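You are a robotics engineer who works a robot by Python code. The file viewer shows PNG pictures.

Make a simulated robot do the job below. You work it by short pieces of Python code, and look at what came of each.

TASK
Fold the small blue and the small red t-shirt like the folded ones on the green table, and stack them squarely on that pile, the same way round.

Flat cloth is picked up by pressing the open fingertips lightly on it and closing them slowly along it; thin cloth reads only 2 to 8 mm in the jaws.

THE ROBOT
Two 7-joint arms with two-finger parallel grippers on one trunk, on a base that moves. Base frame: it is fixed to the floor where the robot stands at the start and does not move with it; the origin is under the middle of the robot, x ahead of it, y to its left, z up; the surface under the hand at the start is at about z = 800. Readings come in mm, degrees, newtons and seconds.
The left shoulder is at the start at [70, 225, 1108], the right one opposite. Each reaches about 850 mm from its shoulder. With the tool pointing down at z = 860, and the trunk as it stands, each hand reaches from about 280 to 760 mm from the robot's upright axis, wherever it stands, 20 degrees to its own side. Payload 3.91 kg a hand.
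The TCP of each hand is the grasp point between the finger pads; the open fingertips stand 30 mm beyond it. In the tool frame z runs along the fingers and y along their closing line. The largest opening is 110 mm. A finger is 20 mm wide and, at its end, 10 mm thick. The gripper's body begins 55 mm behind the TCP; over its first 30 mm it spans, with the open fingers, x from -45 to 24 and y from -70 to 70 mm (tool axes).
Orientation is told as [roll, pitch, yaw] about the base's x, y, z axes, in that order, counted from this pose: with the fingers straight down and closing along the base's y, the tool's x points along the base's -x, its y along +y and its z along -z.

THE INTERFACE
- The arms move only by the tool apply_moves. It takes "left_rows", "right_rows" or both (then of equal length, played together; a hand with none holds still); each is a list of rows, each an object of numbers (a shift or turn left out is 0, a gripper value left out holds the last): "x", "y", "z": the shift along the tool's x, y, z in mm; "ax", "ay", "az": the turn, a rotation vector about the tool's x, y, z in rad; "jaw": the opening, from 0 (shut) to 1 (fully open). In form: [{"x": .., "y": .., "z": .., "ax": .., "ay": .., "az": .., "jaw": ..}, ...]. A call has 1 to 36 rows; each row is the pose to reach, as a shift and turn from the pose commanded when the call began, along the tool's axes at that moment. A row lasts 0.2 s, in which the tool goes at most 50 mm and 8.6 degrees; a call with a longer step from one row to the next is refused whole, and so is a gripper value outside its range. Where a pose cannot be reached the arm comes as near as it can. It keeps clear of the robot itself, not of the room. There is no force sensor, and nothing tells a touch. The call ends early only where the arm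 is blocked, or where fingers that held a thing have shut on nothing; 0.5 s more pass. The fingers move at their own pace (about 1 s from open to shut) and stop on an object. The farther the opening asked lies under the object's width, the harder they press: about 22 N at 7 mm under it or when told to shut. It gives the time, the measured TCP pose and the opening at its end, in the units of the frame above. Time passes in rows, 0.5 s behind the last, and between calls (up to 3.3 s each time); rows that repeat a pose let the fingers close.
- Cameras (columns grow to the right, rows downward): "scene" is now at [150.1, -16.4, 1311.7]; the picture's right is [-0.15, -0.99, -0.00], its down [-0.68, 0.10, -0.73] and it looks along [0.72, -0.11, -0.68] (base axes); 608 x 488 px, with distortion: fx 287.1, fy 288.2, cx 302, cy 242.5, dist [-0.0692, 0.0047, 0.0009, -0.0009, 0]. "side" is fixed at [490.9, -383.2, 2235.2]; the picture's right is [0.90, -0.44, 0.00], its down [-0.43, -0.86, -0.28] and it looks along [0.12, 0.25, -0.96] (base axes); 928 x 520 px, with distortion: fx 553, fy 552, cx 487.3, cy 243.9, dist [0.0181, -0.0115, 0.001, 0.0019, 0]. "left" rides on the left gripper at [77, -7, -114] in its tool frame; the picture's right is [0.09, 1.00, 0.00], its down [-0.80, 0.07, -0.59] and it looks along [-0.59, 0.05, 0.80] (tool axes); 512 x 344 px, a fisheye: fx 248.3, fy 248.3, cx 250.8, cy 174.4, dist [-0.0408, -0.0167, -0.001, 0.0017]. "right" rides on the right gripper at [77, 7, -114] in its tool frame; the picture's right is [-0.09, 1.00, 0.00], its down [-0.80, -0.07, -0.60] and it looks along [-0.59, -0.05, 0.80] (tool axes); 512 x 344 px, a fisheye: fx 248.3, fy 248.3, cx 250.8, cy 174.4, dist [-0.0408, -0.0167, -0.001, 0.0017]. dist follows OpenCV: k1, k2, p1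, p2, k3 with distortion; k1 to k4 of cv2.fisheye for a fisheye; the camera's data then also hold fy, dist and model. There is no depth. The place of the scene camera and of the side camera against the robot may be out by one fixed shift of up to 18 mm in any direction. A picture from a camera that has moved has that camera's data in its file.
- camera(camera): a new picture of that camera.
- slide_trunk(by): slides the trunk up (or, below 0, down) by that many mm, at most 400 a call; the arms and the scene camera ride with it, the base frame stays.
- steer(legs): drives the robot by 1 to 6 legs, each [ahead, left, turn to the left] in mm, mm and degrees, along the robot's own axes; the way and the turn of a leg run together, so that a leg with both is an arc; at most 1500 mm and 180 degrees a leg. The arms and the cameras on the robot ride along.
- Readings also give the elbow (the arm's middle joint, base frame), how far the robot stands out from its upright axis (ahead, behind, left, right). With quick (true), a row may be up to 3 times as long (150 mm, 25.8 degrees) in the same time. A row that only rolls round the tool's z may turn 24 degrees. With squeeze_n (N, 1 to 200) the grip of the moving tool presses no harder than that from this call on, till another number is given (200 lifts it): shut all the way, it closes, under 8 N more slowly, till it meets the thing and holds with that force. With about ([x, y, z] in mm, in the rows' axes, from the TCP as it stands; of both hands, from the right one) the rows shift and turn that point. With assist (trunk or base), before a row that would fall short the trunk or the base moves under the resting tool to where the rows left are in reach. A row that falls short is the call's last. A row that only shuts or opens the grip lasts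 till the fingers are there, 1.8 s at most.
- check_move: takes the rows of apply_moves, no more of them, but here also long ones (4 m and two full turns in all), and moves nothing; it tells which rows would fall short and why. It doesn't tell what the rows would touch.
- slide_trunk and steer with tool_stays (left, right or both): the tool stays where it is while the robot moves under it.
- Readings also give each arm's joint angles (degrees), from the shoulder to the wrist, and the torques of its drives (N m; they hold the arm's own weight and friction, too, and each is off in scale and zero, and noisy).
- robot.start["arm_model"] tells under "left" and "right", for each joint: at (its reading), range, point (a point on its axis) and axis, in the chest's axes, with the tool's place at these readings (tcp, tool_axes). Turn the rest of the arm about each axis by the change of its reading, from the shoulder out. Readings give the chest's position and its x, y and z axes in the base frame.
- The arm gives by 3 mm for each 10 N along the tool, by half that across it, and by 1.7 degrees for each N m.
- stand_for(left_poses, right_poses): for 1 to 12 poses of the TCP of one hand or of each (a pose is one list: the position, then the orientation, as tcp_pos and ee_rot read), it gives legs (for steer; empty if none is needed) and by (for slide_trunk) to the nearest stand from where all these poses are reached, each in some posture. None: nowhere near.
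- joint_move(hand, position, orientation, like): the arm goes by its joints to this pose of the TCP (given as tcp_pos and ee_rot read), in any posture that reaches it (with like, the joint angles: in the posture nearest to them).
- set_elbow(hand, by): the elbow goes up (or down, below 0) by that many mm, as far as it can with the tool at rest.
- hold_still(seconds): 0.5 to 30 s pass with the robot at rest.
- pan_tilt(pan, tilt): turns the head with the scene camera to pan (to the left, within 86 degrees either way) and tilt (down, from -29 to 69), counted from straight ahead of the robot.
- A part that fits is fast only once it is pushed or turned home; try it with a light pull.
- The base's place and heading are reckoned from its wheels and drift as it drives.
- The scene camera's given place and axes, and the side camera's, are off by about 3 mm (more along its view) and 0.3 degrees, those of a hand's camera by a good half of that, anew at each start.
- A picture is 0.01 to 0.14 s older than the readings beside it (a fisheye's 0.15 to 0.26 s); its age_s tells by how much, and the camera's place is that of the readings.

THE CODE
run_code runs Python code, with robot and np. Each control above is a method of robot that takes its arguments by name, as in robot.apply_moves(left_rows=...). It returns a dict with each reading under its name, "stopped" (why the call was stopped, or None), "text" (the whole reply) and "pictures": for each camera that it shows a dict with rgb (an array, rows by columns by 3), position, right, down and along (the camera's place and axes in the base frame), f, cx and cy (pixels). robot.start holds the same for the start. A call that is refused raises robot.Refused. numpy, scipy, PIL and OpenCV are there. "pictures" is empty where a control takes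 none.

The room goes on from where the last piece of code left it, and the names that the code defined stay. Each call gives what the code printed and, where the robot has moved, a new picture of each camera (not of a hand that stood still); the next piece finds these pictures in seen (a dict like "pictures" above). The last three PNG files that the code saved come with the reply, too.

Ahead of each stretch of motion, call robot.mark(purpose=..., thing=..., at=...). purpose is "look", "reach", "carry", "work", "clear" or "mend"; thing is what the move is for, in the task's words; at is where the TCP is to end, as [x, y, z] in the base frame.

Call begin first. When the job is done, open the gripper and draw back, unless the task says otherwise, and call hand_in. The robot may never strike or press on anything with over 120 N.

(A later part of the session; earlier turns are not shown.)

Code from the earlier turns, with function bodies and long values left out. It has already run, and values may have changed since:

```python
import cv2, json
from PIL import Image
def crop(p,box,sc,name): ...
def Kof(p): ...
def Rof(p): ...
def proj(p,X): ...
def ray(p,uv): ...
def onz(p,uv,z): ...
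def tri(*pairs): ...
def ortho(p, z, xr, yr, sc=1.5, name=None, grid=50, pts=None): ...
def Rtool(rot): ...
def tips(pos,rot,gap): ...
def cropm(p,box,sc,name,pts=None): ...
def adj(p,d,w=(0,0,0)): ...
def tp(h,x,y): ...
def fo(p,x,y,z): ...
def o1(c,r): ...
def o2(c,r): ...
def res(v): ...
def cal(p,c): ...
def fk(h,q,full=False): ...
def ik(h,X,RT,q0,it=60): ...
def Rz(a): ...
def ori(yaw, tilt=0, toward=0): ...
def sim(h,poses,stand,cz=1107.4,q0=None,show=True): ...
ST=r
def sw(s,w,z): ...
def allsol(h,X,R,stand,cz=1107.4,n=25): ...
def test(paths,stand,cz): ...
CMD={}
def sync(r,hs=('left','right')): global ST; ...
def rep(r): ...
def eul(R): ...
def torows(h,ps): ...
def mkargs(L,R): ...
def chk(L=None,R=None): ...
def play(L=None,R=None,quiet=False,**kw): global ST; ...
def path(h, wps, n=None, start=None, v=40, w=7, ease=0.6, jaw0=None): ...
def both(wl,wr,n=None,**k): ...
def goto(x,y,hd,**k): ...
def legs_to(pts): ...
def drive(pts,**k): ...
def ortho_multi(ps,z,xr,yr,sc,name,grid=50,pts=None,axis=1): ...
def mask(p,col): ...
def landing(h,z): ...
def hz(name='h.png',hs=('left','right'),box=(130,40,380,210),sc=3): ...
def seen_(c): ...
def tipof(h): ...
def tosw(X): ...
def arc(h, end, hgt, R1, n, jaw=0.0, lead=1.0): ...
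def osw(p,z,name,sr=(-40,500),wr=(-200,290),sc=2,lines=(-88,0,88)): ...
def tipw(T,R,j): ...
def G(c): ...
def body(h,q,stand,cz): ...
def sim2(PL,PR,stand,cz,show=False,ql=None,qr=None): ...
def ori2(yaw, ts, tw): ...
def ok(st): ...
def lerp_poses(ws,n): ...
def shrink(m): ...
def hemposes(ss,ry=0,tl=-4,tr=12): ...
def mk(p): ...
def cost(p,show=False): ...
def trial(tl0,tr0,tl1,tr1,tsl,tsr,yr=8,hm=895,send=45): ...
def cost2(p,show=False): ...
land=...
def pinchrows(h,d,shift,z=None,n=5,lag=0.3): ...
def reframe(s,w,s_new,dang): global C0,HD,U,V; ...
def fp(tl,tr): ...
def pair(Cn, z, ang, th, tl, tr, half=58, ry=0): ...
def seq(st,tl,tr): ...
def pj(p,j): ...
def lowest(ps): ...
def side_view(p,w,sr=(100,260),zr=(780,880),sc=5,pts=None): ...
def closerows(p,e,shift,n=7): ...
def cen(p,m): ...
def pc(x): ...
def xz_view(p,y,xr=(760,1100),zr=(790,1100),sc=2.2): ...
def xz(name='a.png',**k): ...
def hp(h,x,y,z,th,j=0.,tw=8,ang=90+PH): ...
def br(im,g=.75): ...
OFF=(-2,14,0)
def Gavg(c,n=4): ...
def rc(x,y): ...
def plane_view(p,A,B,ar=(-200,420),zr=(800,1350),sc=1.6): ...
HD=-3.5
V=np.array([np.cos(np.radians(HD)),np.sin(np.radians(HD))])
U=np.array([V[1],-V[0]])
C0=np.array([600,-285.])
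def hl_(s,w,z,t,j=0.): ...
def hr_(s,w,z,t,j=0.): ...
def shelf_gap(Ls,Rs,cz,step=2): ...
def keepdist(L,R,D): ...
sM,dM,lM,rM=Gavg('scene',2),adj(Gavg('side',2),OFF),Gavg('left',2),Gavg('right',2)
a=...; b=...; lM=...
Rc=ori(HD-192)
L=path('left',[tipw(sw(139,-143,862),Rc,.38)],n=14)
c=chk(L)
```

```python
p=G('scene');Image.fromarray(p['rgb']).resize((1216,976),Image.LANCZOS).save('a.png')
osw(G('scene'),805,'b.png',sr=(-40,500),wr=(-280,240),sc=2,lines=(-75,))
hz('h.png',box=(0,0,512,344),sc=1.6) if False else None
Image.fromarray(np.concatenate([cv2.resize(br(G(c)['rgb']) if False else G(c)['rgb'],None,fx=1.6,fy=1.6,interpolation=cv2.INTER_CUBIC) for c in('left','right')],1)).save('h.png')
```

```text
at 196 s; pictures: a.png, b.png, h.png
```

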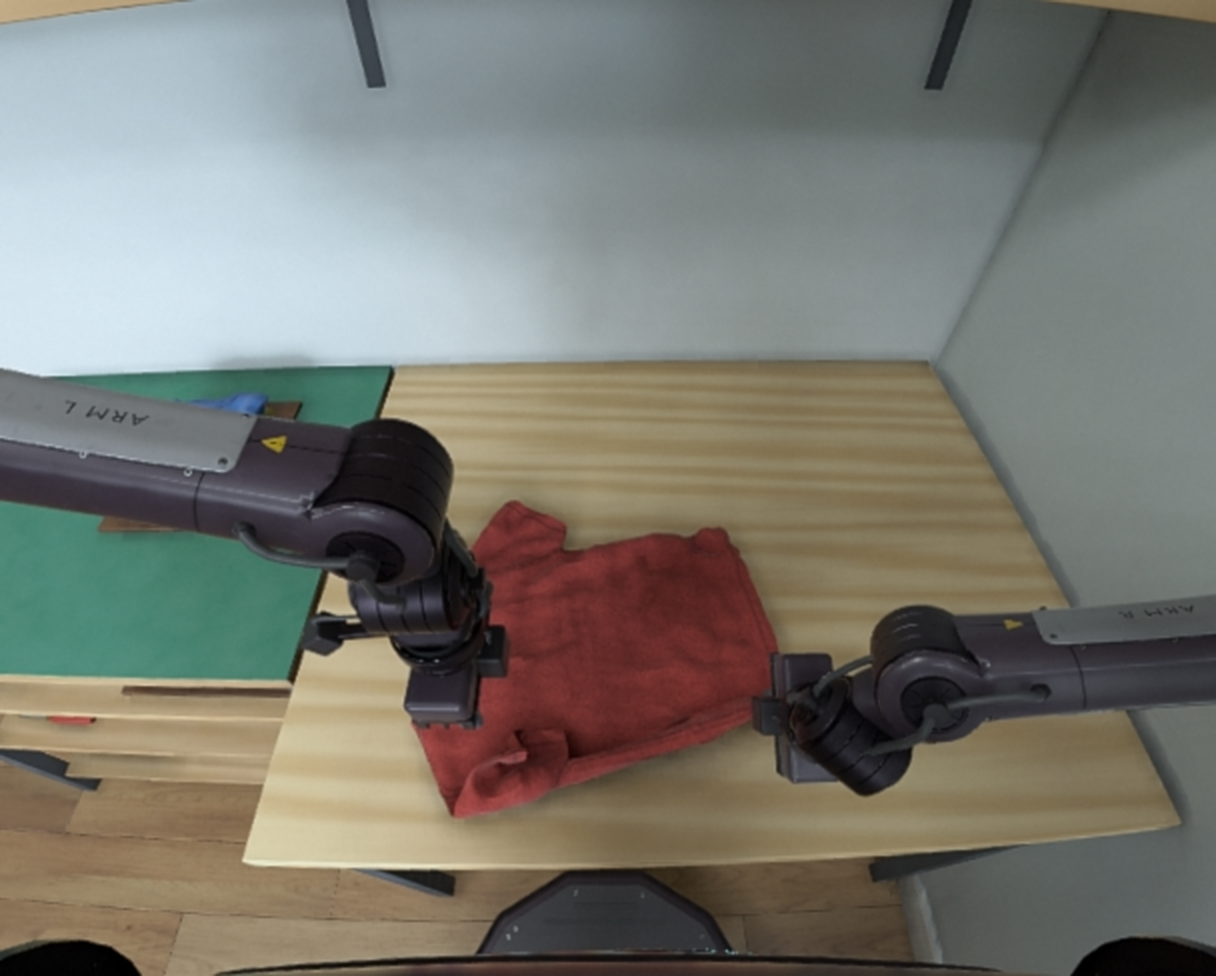

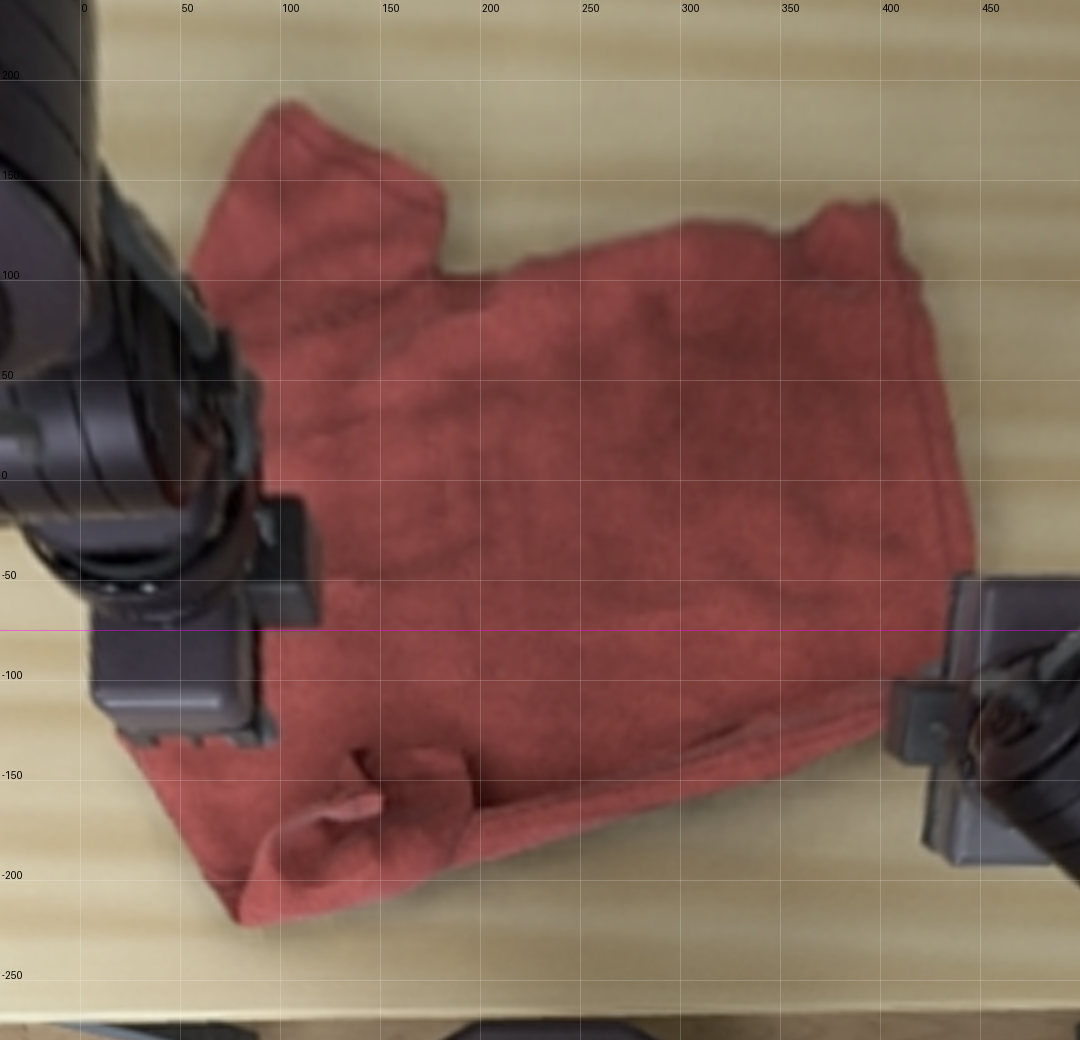

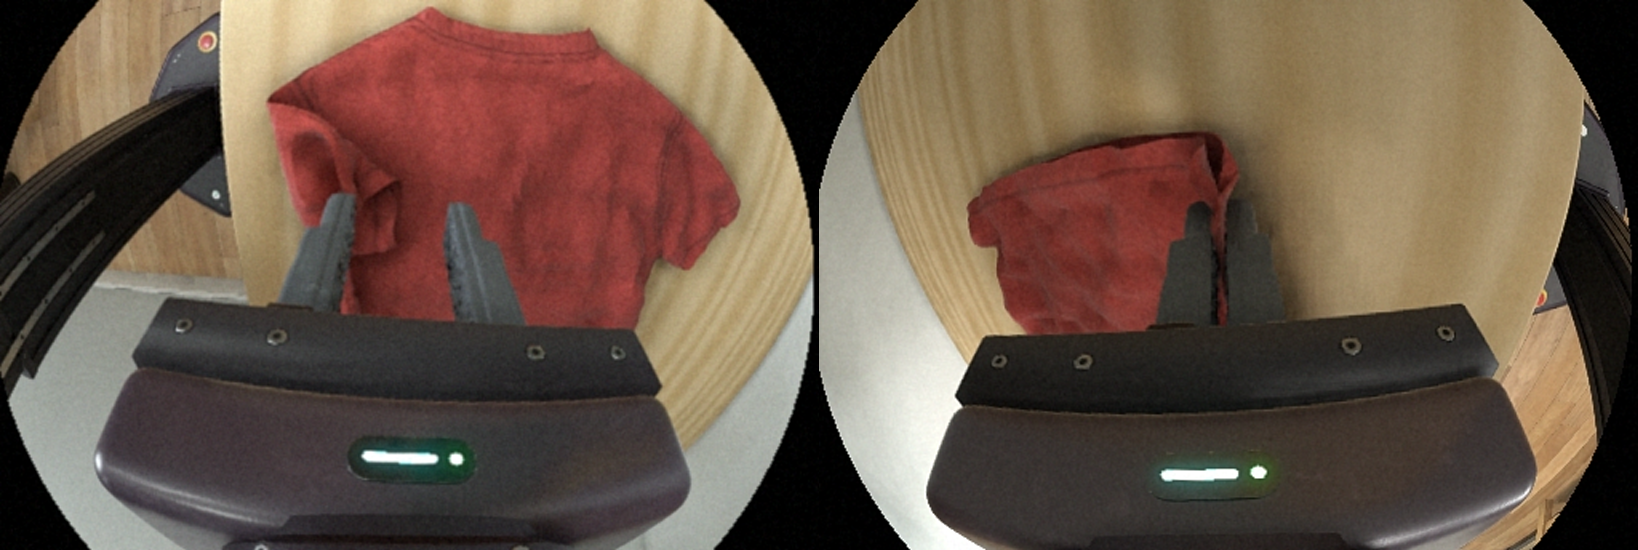

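```python
Rc=ori(HD-192)
L=path('left',[tipw(sw(139,-143,862),Rc,.38)],n=17,ease=.4)
r=chk(L,None)
print(ST['left_joints'] if 'left_joints' in ST else [k for k in ST.keys()])
```

```text
every row is in reach
['stopped', 'text', 't', 'left_tcp_pos', 'left_ee_rot', 'left_finger_gap', 'left_joint angles', 'left_joint torques', 'left_elbow', 'right_tcp_pos', 'right_ee_rot', 'right_finger_gap', 'right_joint angles', 'right_joint torques', 'right_elbow', "left joints allow a turn about the tool's z of", 'trunk travel left (down, up)', 'robot x, y, heading', 'stands out', 'chest position', 'chest axes', 'head pan, tilt', 'pictures']
at 196 s; pictures: scene, side
```

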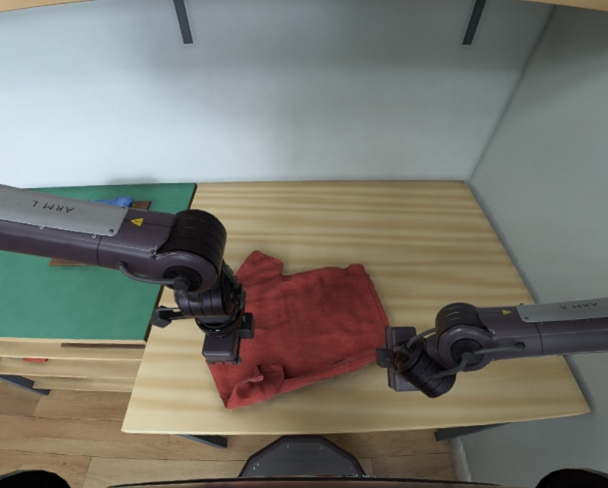

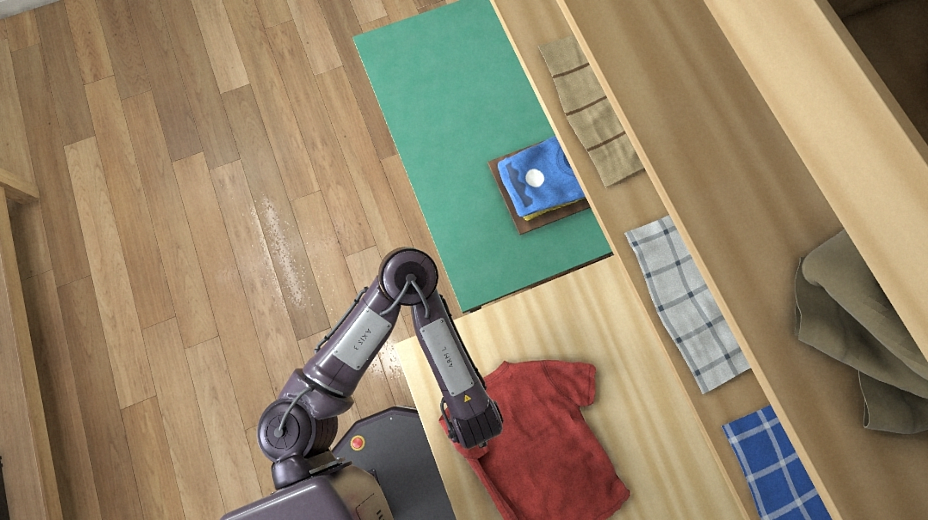

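```python
robot.mark(purpose="reach",thing="near sleeve of the small red t-shirt",at=[float(v) for v in sw(139,-143,837)])
play(L,None)
p=G('left');cropm(p,(100,20,420,230),3.2,'h.png',pts=land('left',807))
p=G('scene');cropm(p,(180,300,340,430),6,'a.png',pts=land('left',807))
```

```text
t 200.0 stopped None base [116.3, -491.4, -3.5] chest [119.0, -493.2, 1280.1]
left [449.3, -415.2, 891.7] [-0.2, -0.2, 164.5] gap 39.6 d [ 0.5 -0.2 -0.3] q [99, 25, -127, 121, -58, -9, -11] el [482.0, -177.0, 1311.0]
right [451.5, -700.2, 853.6] [-25.3, 0.2, 86.4] gap 3.3 d [-0.2 -0.3  0.4] q [78, 56, -123, 128, -40, -53, 53] el [329.0, -971.0, 1231.0]
EXTRA ["left joints allow a turn about the tool's z of: [170.0, -190.0]"]
Traceback (most recent call last):
  File "code87", line 3, in <module>
    p=G('left');cropm(p,(100,20,420,230),3.2,'h.png',pts=land('left',807))
                ~~~~~^^^^^^^^^^^^^^^^^^^^^^^^^^^^^^^^^^^^^^^^^^^^^^^^^^^^^
  File "code3", line 19, in cropm
    im=im.resize((im.width*sc,im.height*sc),Image.BICUBIC);D=ImageDraw.Draw(im)
TypeError: 'float' object cannot be interpreted as an integer
at 200 s; pictures: scene, left, side
```

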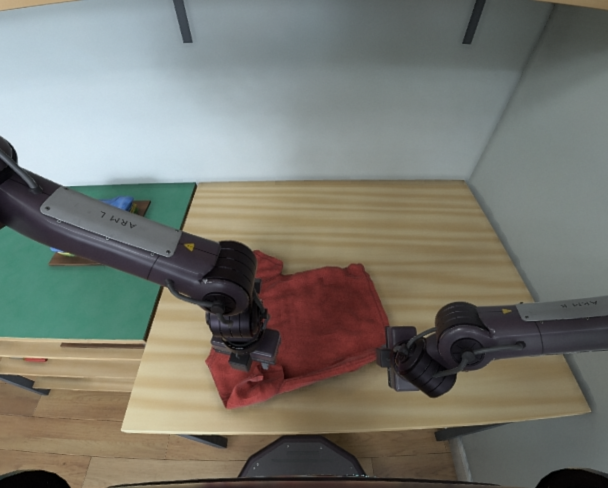

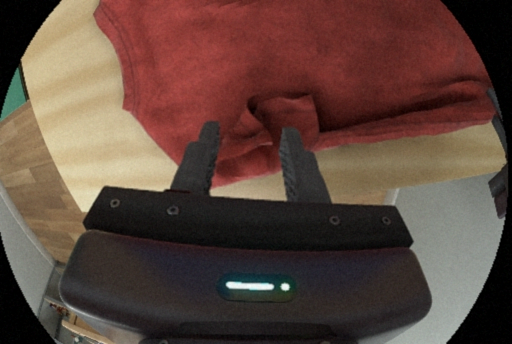

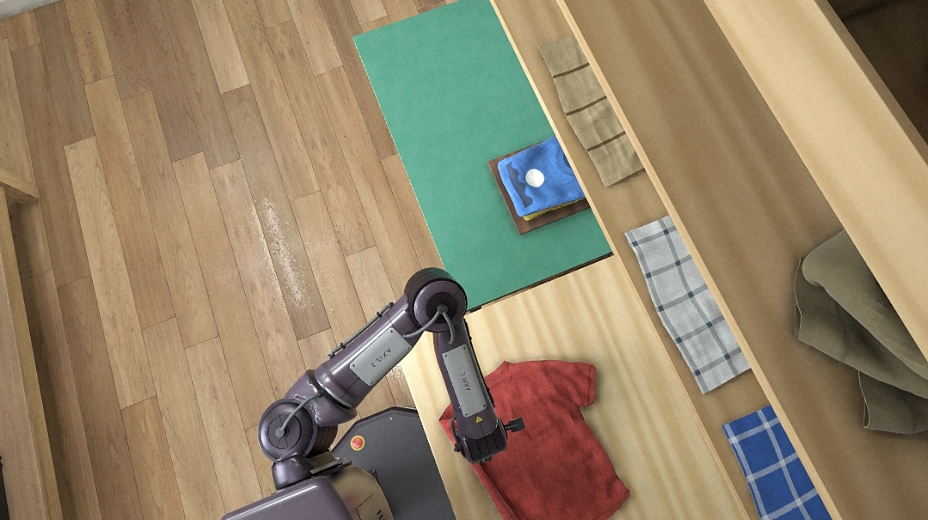

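```python
p=Gavg('left',4);cropm(p,(170,60,350,200),6,'h.png',pts=land('left',807))
ps=Gavg('scene',4);cropm(ps,(200,330,320,420),9,'a.png',pts=land('left',807))
print([tosw(x) for x in land('left',807)])
```

```text
[array([ 117.6, -148.2]), array([ 107.8, -146.1]), array([ 121.7, -128.7]), array([ 112. , -126.6]), array([ 156.3, -156.4]), array([ 166.1, -158.5]), array([ 160.5, -136.9]), array([ 170.3, -139. ])]
at 200 s; pictures: h.png, a.png
```

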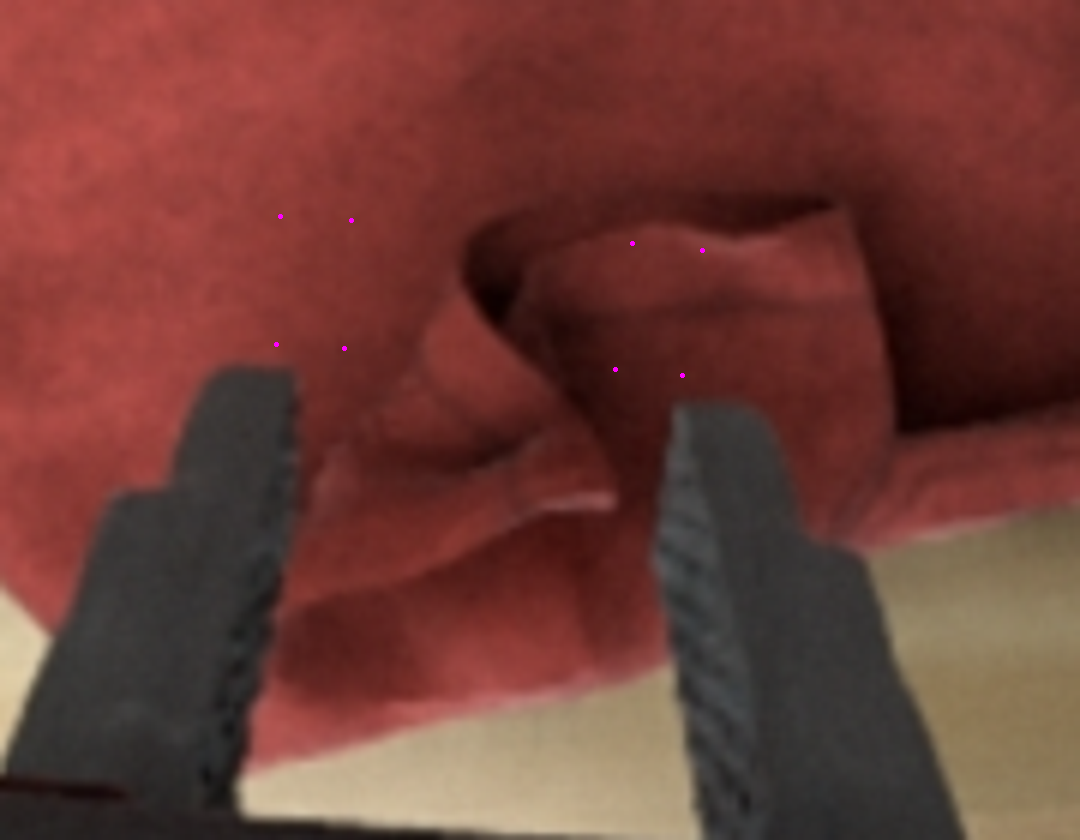

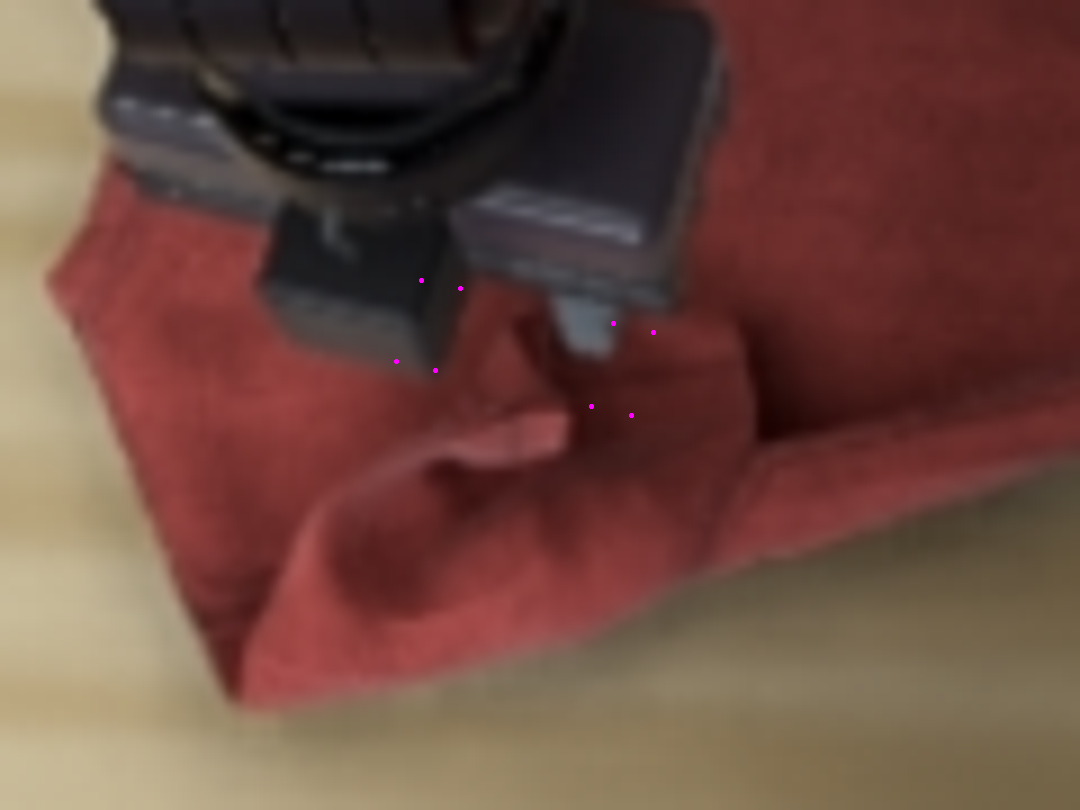

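```python
def T2(a,b):
    X=tri((p,(170+a[0]/6,60+a[1]/6)),(ps,(200+b[0]/9,330+b[1]/9)));
    X=X[0] if isinstance(X,tuple) else X
    return np.r_[tosw(X),round(X[2],1)]
for a,b in [((612,500),(566,425)),((530,505),(520,445)),((462,280),(515,320)),((848,208),(738,318)),((893,440),(757,445)),((420,345),(475,368)),((400,580),(440,460))]:
    print(a,T2(a,b))
```

```text
(612, 500) [ 154.1 -167.1  827.7]
(530, 505) [ 142.8 -170.1  821.6]
(462, 280) [ 137.2 -138.6  811.4]
(848, 208) [ 192.3 -135.6  803.9]
(893, 440) [ 197.6 -168.5  814.5]
(420, 345) [ 128.8 -149.1  808.6]
(400, 580) [ 124.6 -175.3  829.5]
at 200 s; pictures: none, as the robot has not moved
```

```python
Rc=ori(HD-112)
L=path('left',[tipw(sw(140,-163,846),ori(HD-120),.44),tipw(sw(140,-163.5,813),Rc,.44)],n=14,ease=.3)
chk(L,None)
robot.mark(purpose="reach",thing="near sleeve of the small red t-shirt",at=[float(v) for v in L[-1][0]])
play(L,None)
p=Gavg('left',3);cropm(p,(140,50,380,210),4,'h.png')
ps=Gavg('scene',3);cropm(ps,(200,330,320,420),8,'a.png')
```

```text
every row is in reach
t 203.7 stopped None base [116.3, -491.4, -3.5] chest [118.9, -492.9, 1280.9]
left [429.0, -414.9, 843.2] [-0.1, 0.2, -115.7] gap 48.5 d [ 0.7 -0.1  0.2] q [84, 28, -122, 117, -61, -20, 64] el [477.0, -166.0, 1243.0]
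right [451.6, -700.0, 853.6] [-25.3, 0.2, 86.4] gap 3.3 d [-0.1 -0.1  0.4] q [78, 56, -124, 128, -39, -53, 52] el [329.0, -971.0, 1231.0]
EXTRA ["left joints allow a turn about the tool's z of: [250.0, -110.0]"]
at 204 s; pictures: scene, left, side, h.png, a.png
```

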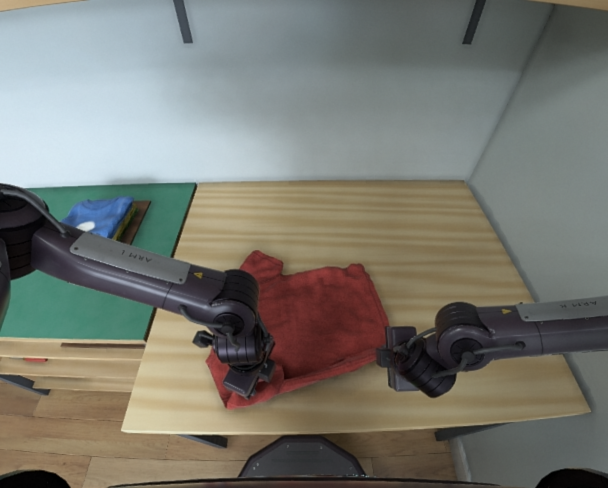

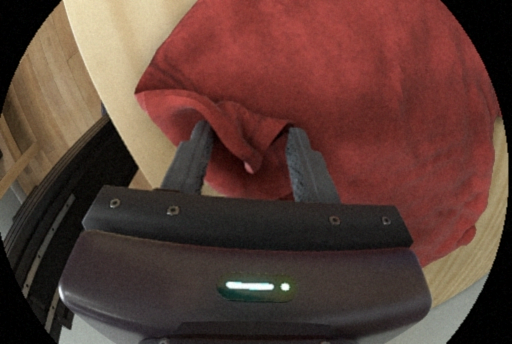

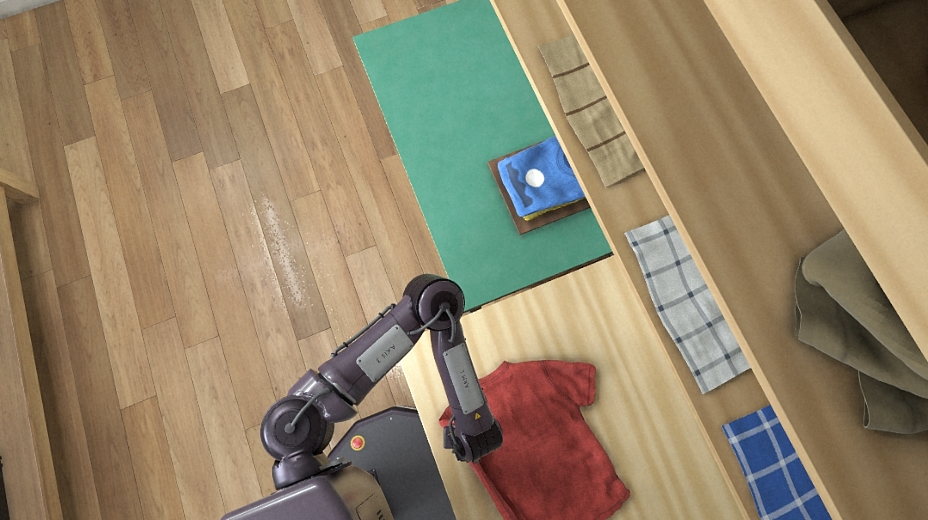

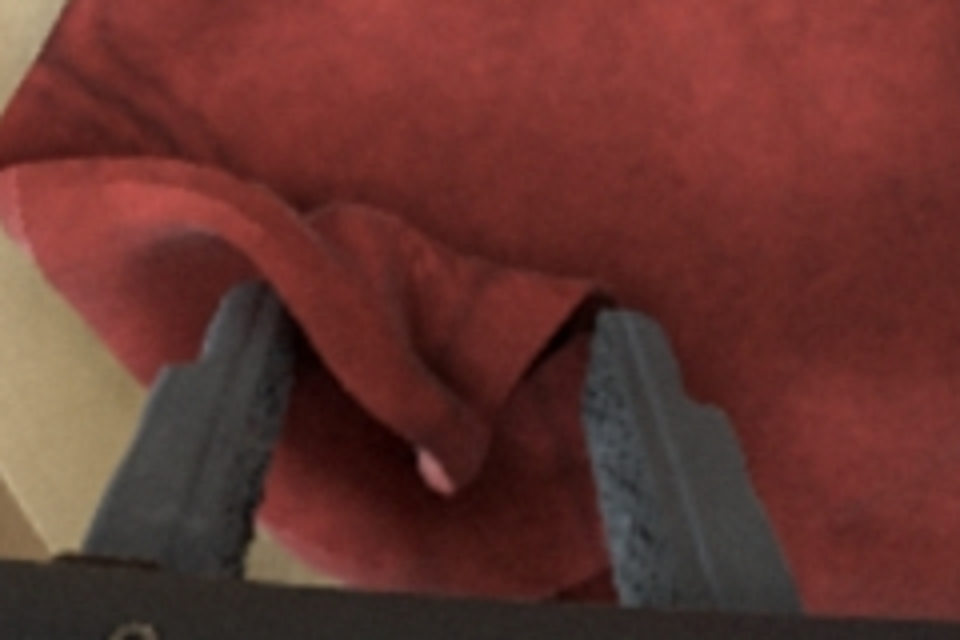

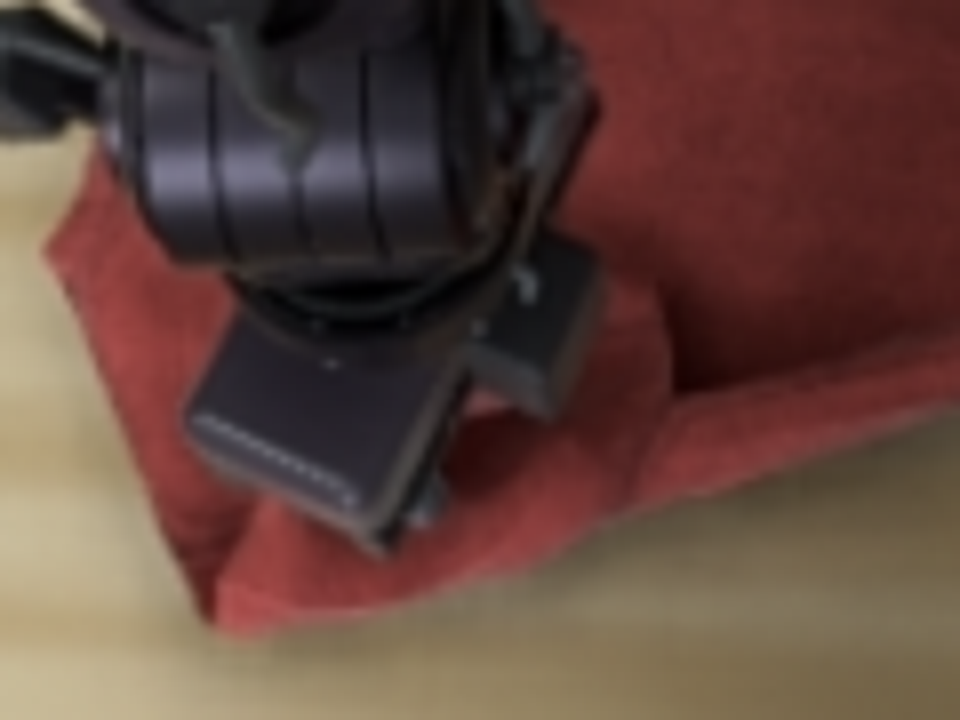

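```python
X,Rr=CMD['left']
e=np.r_[-0.93*U+0.37*V,-0.4]
L=closerows((X,Rr,.44),e,4,n=5)
robot.mark(purpose="reach",thing="near sleeve of the small red t-shirt",at=[float(v) for v in L[-1][0]])
play(L,None)
p=Gavg('left',3);cropm(p,(140,50,380,210),4,'h.png')
osw(Gavg('scene',3),803,'b.png',sr=(-40,500),wr=(-280,240),sc=2,lines=(-75,))
```

```text
t 206.2 stopped None base [116.3, -491.4, -3.5] chest [118.8, -492.8, 1280.9]
left [430.2, -411.6, 841.8] [0.0, -0.1, -115.4] gap 5.0 d [ 0.2 -0.5  0.4] q [84, 28, -122, 117, -60, -20, 63] el [476.0, -161.0, 1242.0]
right [451.5, -699.9, 853.6] [-25.3, 0.2, 86.4] gap 3.3 d [-0.2 -0.   0.4] q [78, 56, -124, 128, -39, -53, 52] el [329.0, -971.0, 1231.0]
EXTRA ["left joints allow a turn about the tool's z of: [240.0, -120.0]"]
at 206 s; pictures: scene, left, side, h.png, b.png
```

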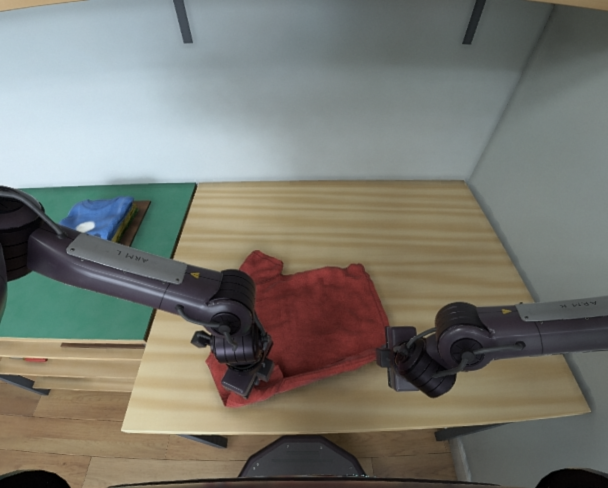

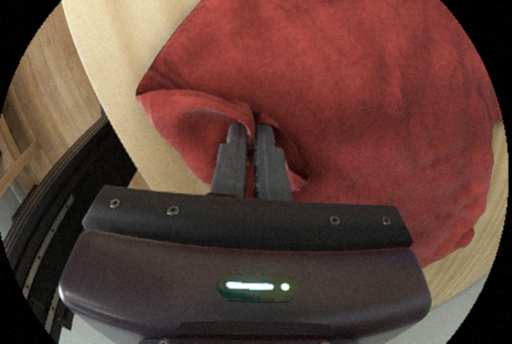

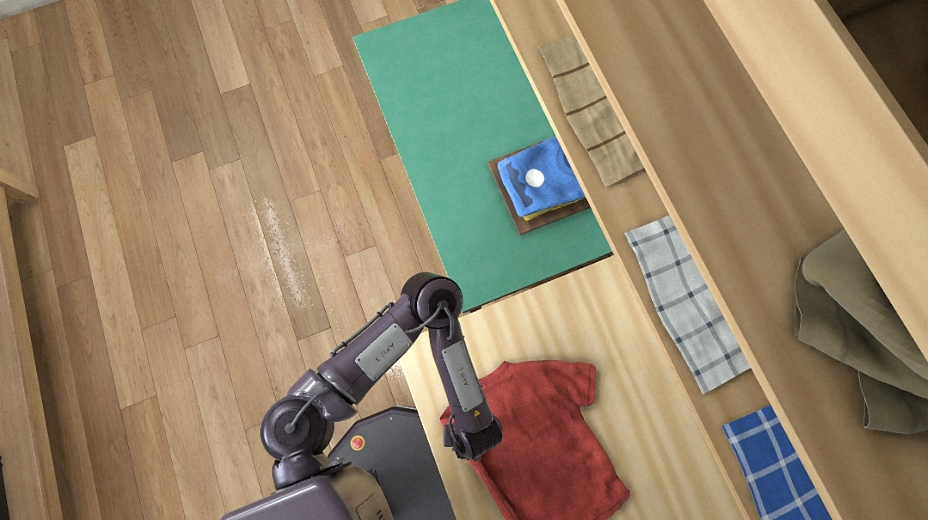

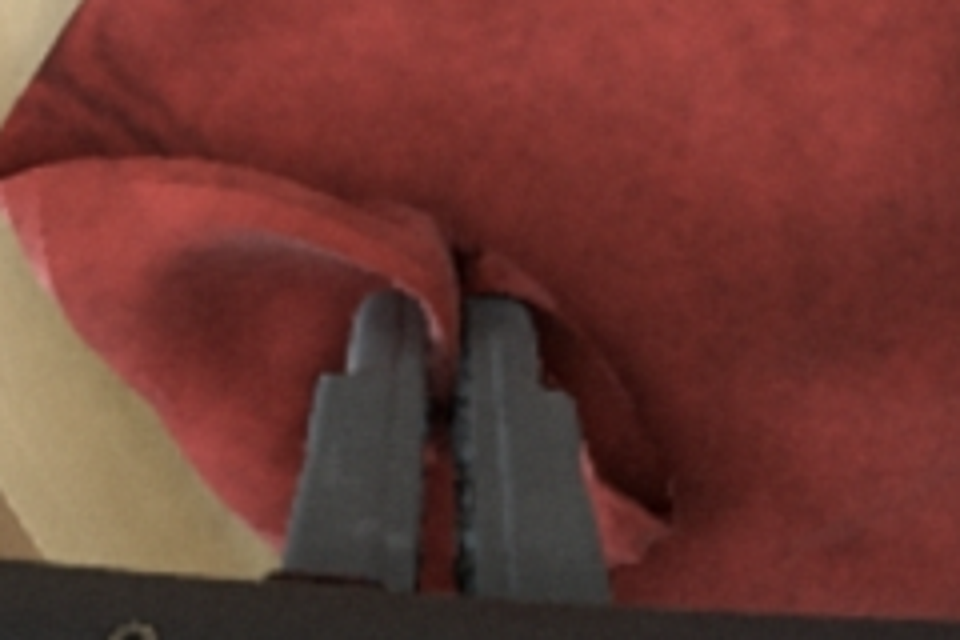

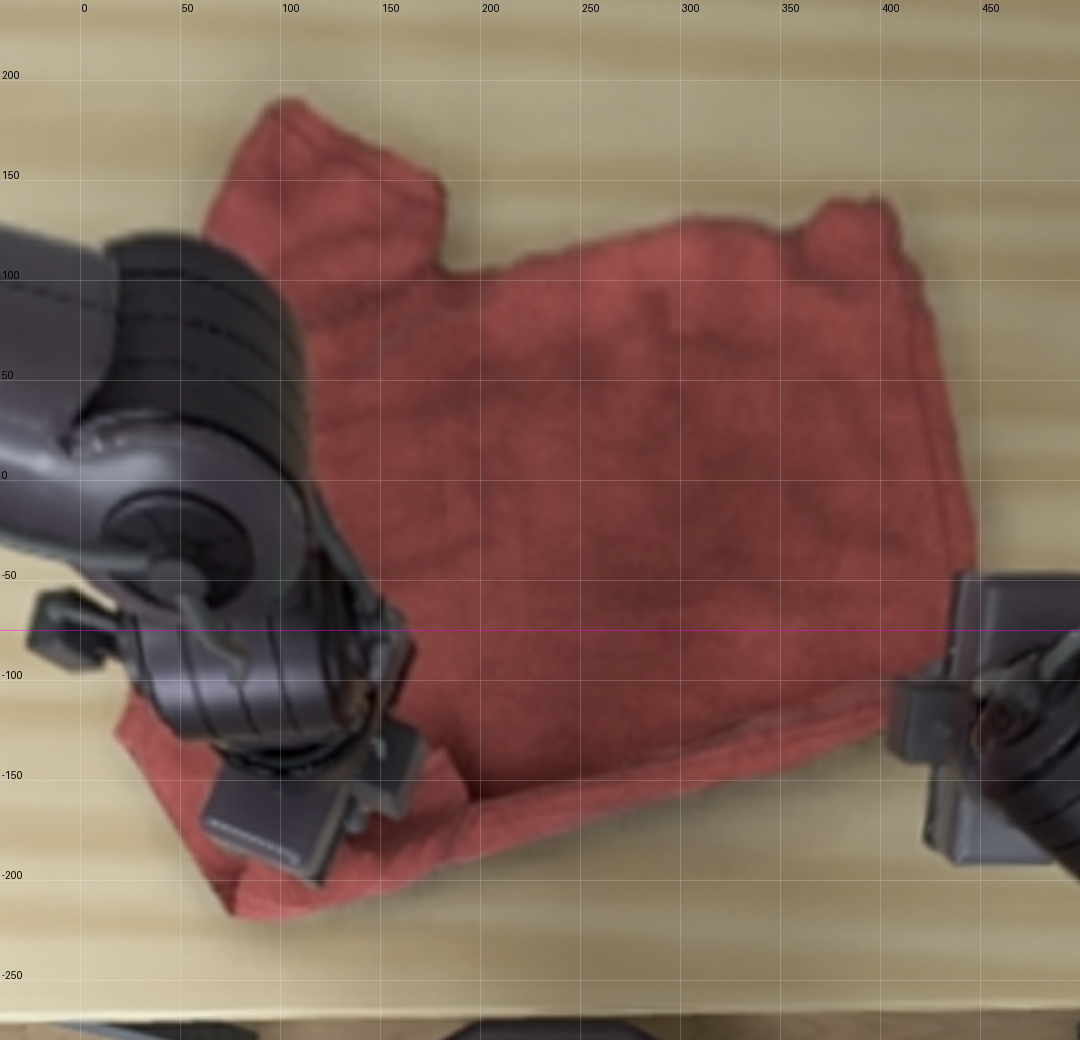

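```python
reframe(13,-75,0,7.3)
print(C0,HD,tosw(tipof('left')),tipof('left')[2],tosw(tipof('right')),tipof('right')[2])
R1=ori(HD-105,25,HD+180-12)
L=arc('left',sw(108,60,826),62,R1,16)
R2=ori(HD+90,-36,HD)
Rr=arc('right',sw(404,-66,820),8,R2,16)
chk(L,Rr)
print(lowest(L),lowest(Rr))
for a,b in zip(L[::3],Rr[::3]): print(tosw(a[0]+30*a[1][:,2]),round((a[0]+30*a[1][:,2])[2]),tosw(b[0]+30*b[1][:,2]),round((b[0]+30*b[1][:,2])[2]))
```

```text
[ 524.3462591  -293.39711191] 3.8 [ 111.2 -102. ] 811.4 [402.4 -86.8] 826.0
every row is in reach
[np.float64(818.4), np.float64(827.2), np.float64(837.4), np.float64(848.3), np.float64(859.0), np.float64(868.3), np.float64(875.1), np.float64(878.3), np.float64(877.6), np.float64(873.3), np.float64(866.0), np.float64(856.7), np.float64(846.8), np.float64(837.1), np.float64(828.5), np.float64(821.6)] [np.float64(822.9), np.float64(824.4), np.float64(825.9), np.float64(827.6), np.float64(829.2), np.float64(830.5), np.float64(831.2), np.float64(829.9), np.float64(828.1), np.float64(826.0), np.float64(823.6), np.float64(821.2), np.float64(819.0), np.float64(817.0), np.float64(815.4), np.float64(814.1)]
[ 111.2 -100.1] 819 [402.4 -86.6] 827
[110.8 -82.5] 849 [402.6 -84.3] 830
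[110.  -39.3] 877 [403.  -78.8] 831
[108.9  14.4] 876 [403.5 -71.9] 829
[108.2  49. ] 851 [403.9 -67.4] 824
[108.  60.] 826 [404. -66.] 820
at 206 s; pictures: scene, side
```

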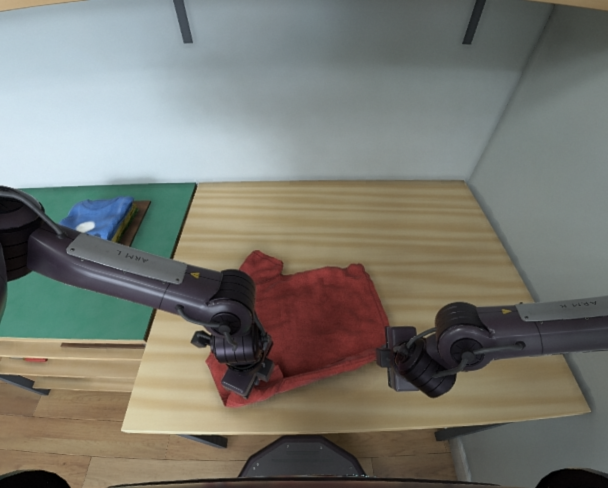

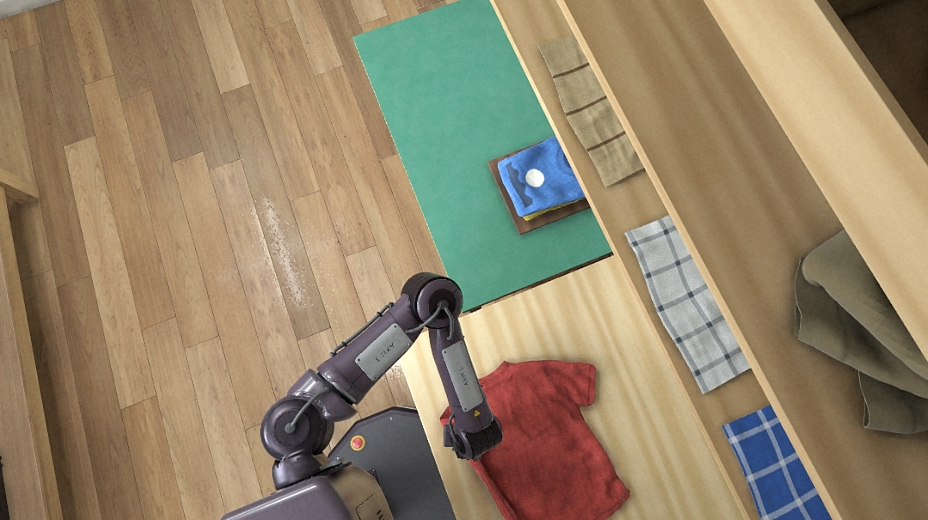

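```python
robot.mark(purpose="work",thing="fold the near side of the small red t-shirt",at=[float(v) for v in L[-1][0]])
play(L,Rr)
osw(Gavg('scene',3),805,'b.png',sr=(-40,500),wr=(-200,290),sc=2,lines=(-86,0,86))
```

```text
t 209.9 stopped None base [116.3, -491.4, -3.5] chest [121.0, -492.8, 1281.2]
left [605.0, -400.2, 853.7] [-24.7, -1.2, -101.1] gap 4.6 d [ 1.1 -1.2  0.5] q [86, 6, -127, 56, -74, 35, 40] el [497.0, -273.0, 1248.0]
right [503.2, -699.9, 844.5] [35.7, 0.0, 93.7] gap 3.0 d [ 0.3 -0.2  0.2] q [86, 17, -129, 70, -76, 34, 41] el [455.0, -810.0, 1245.9]
EXTRA ["left joints allow a turn about the tool's z of: [220.0, -140.0]", "right joints allow a turn about the tool's z of: [130.0, -220.0]"]
at 210 s; pictures: scene, right, left, side, b.png
```

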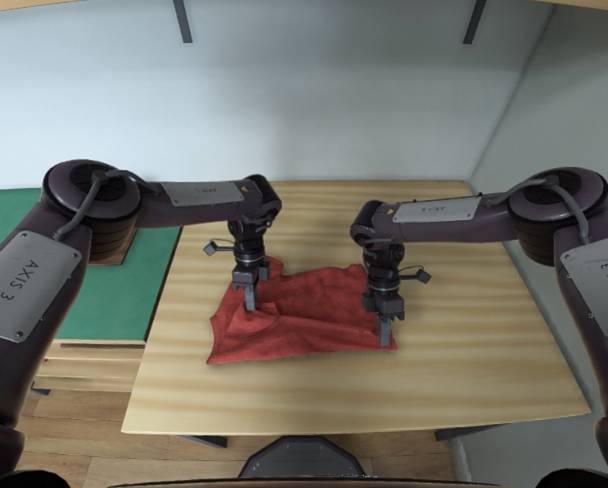

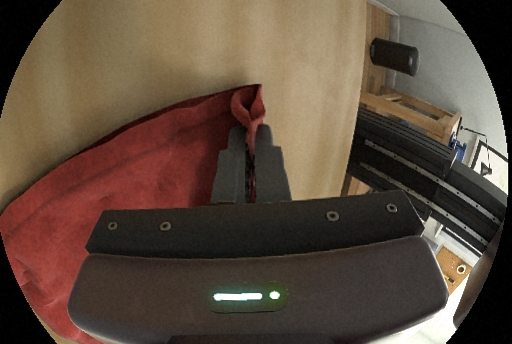

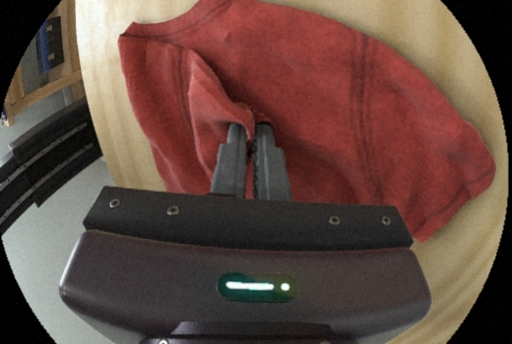

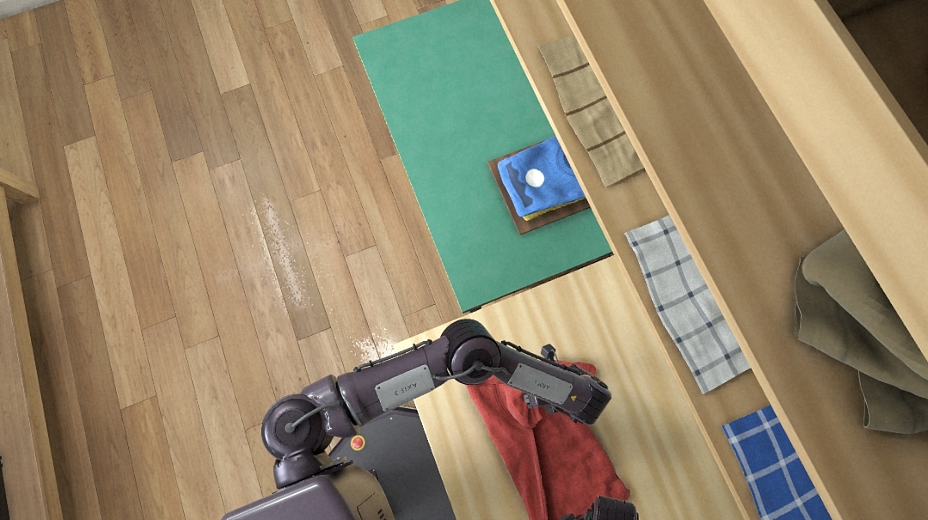

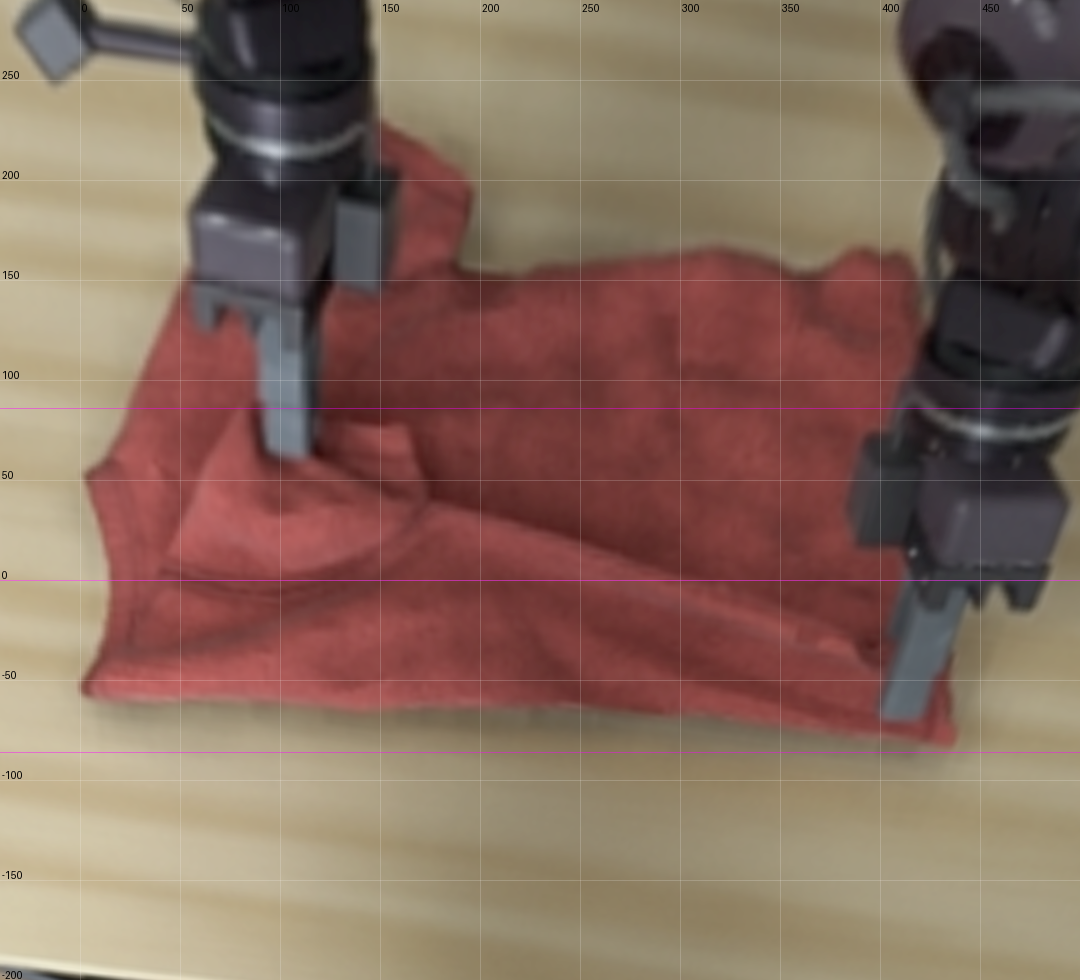

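```python
pl=Gavg('left',4);ps=Gavg('scene',4);pr=Gavg('right',3);pd=Gavg('side',3)
Image.fromarray(np.concatenate([np.array(osw(q,806,None,sr=(-30,260),wr=(-120,280),sc=2,lines=(-86,0,86))) for q in(ps,pl)],1)).save('b.png')
cropm(pl,(90,0,350,210),4,'h.png')
cropm(ps,(190,270,410,380),5,'a.png')
```

```text
at 210 s; pictures: b.png, h.png, a.png
```

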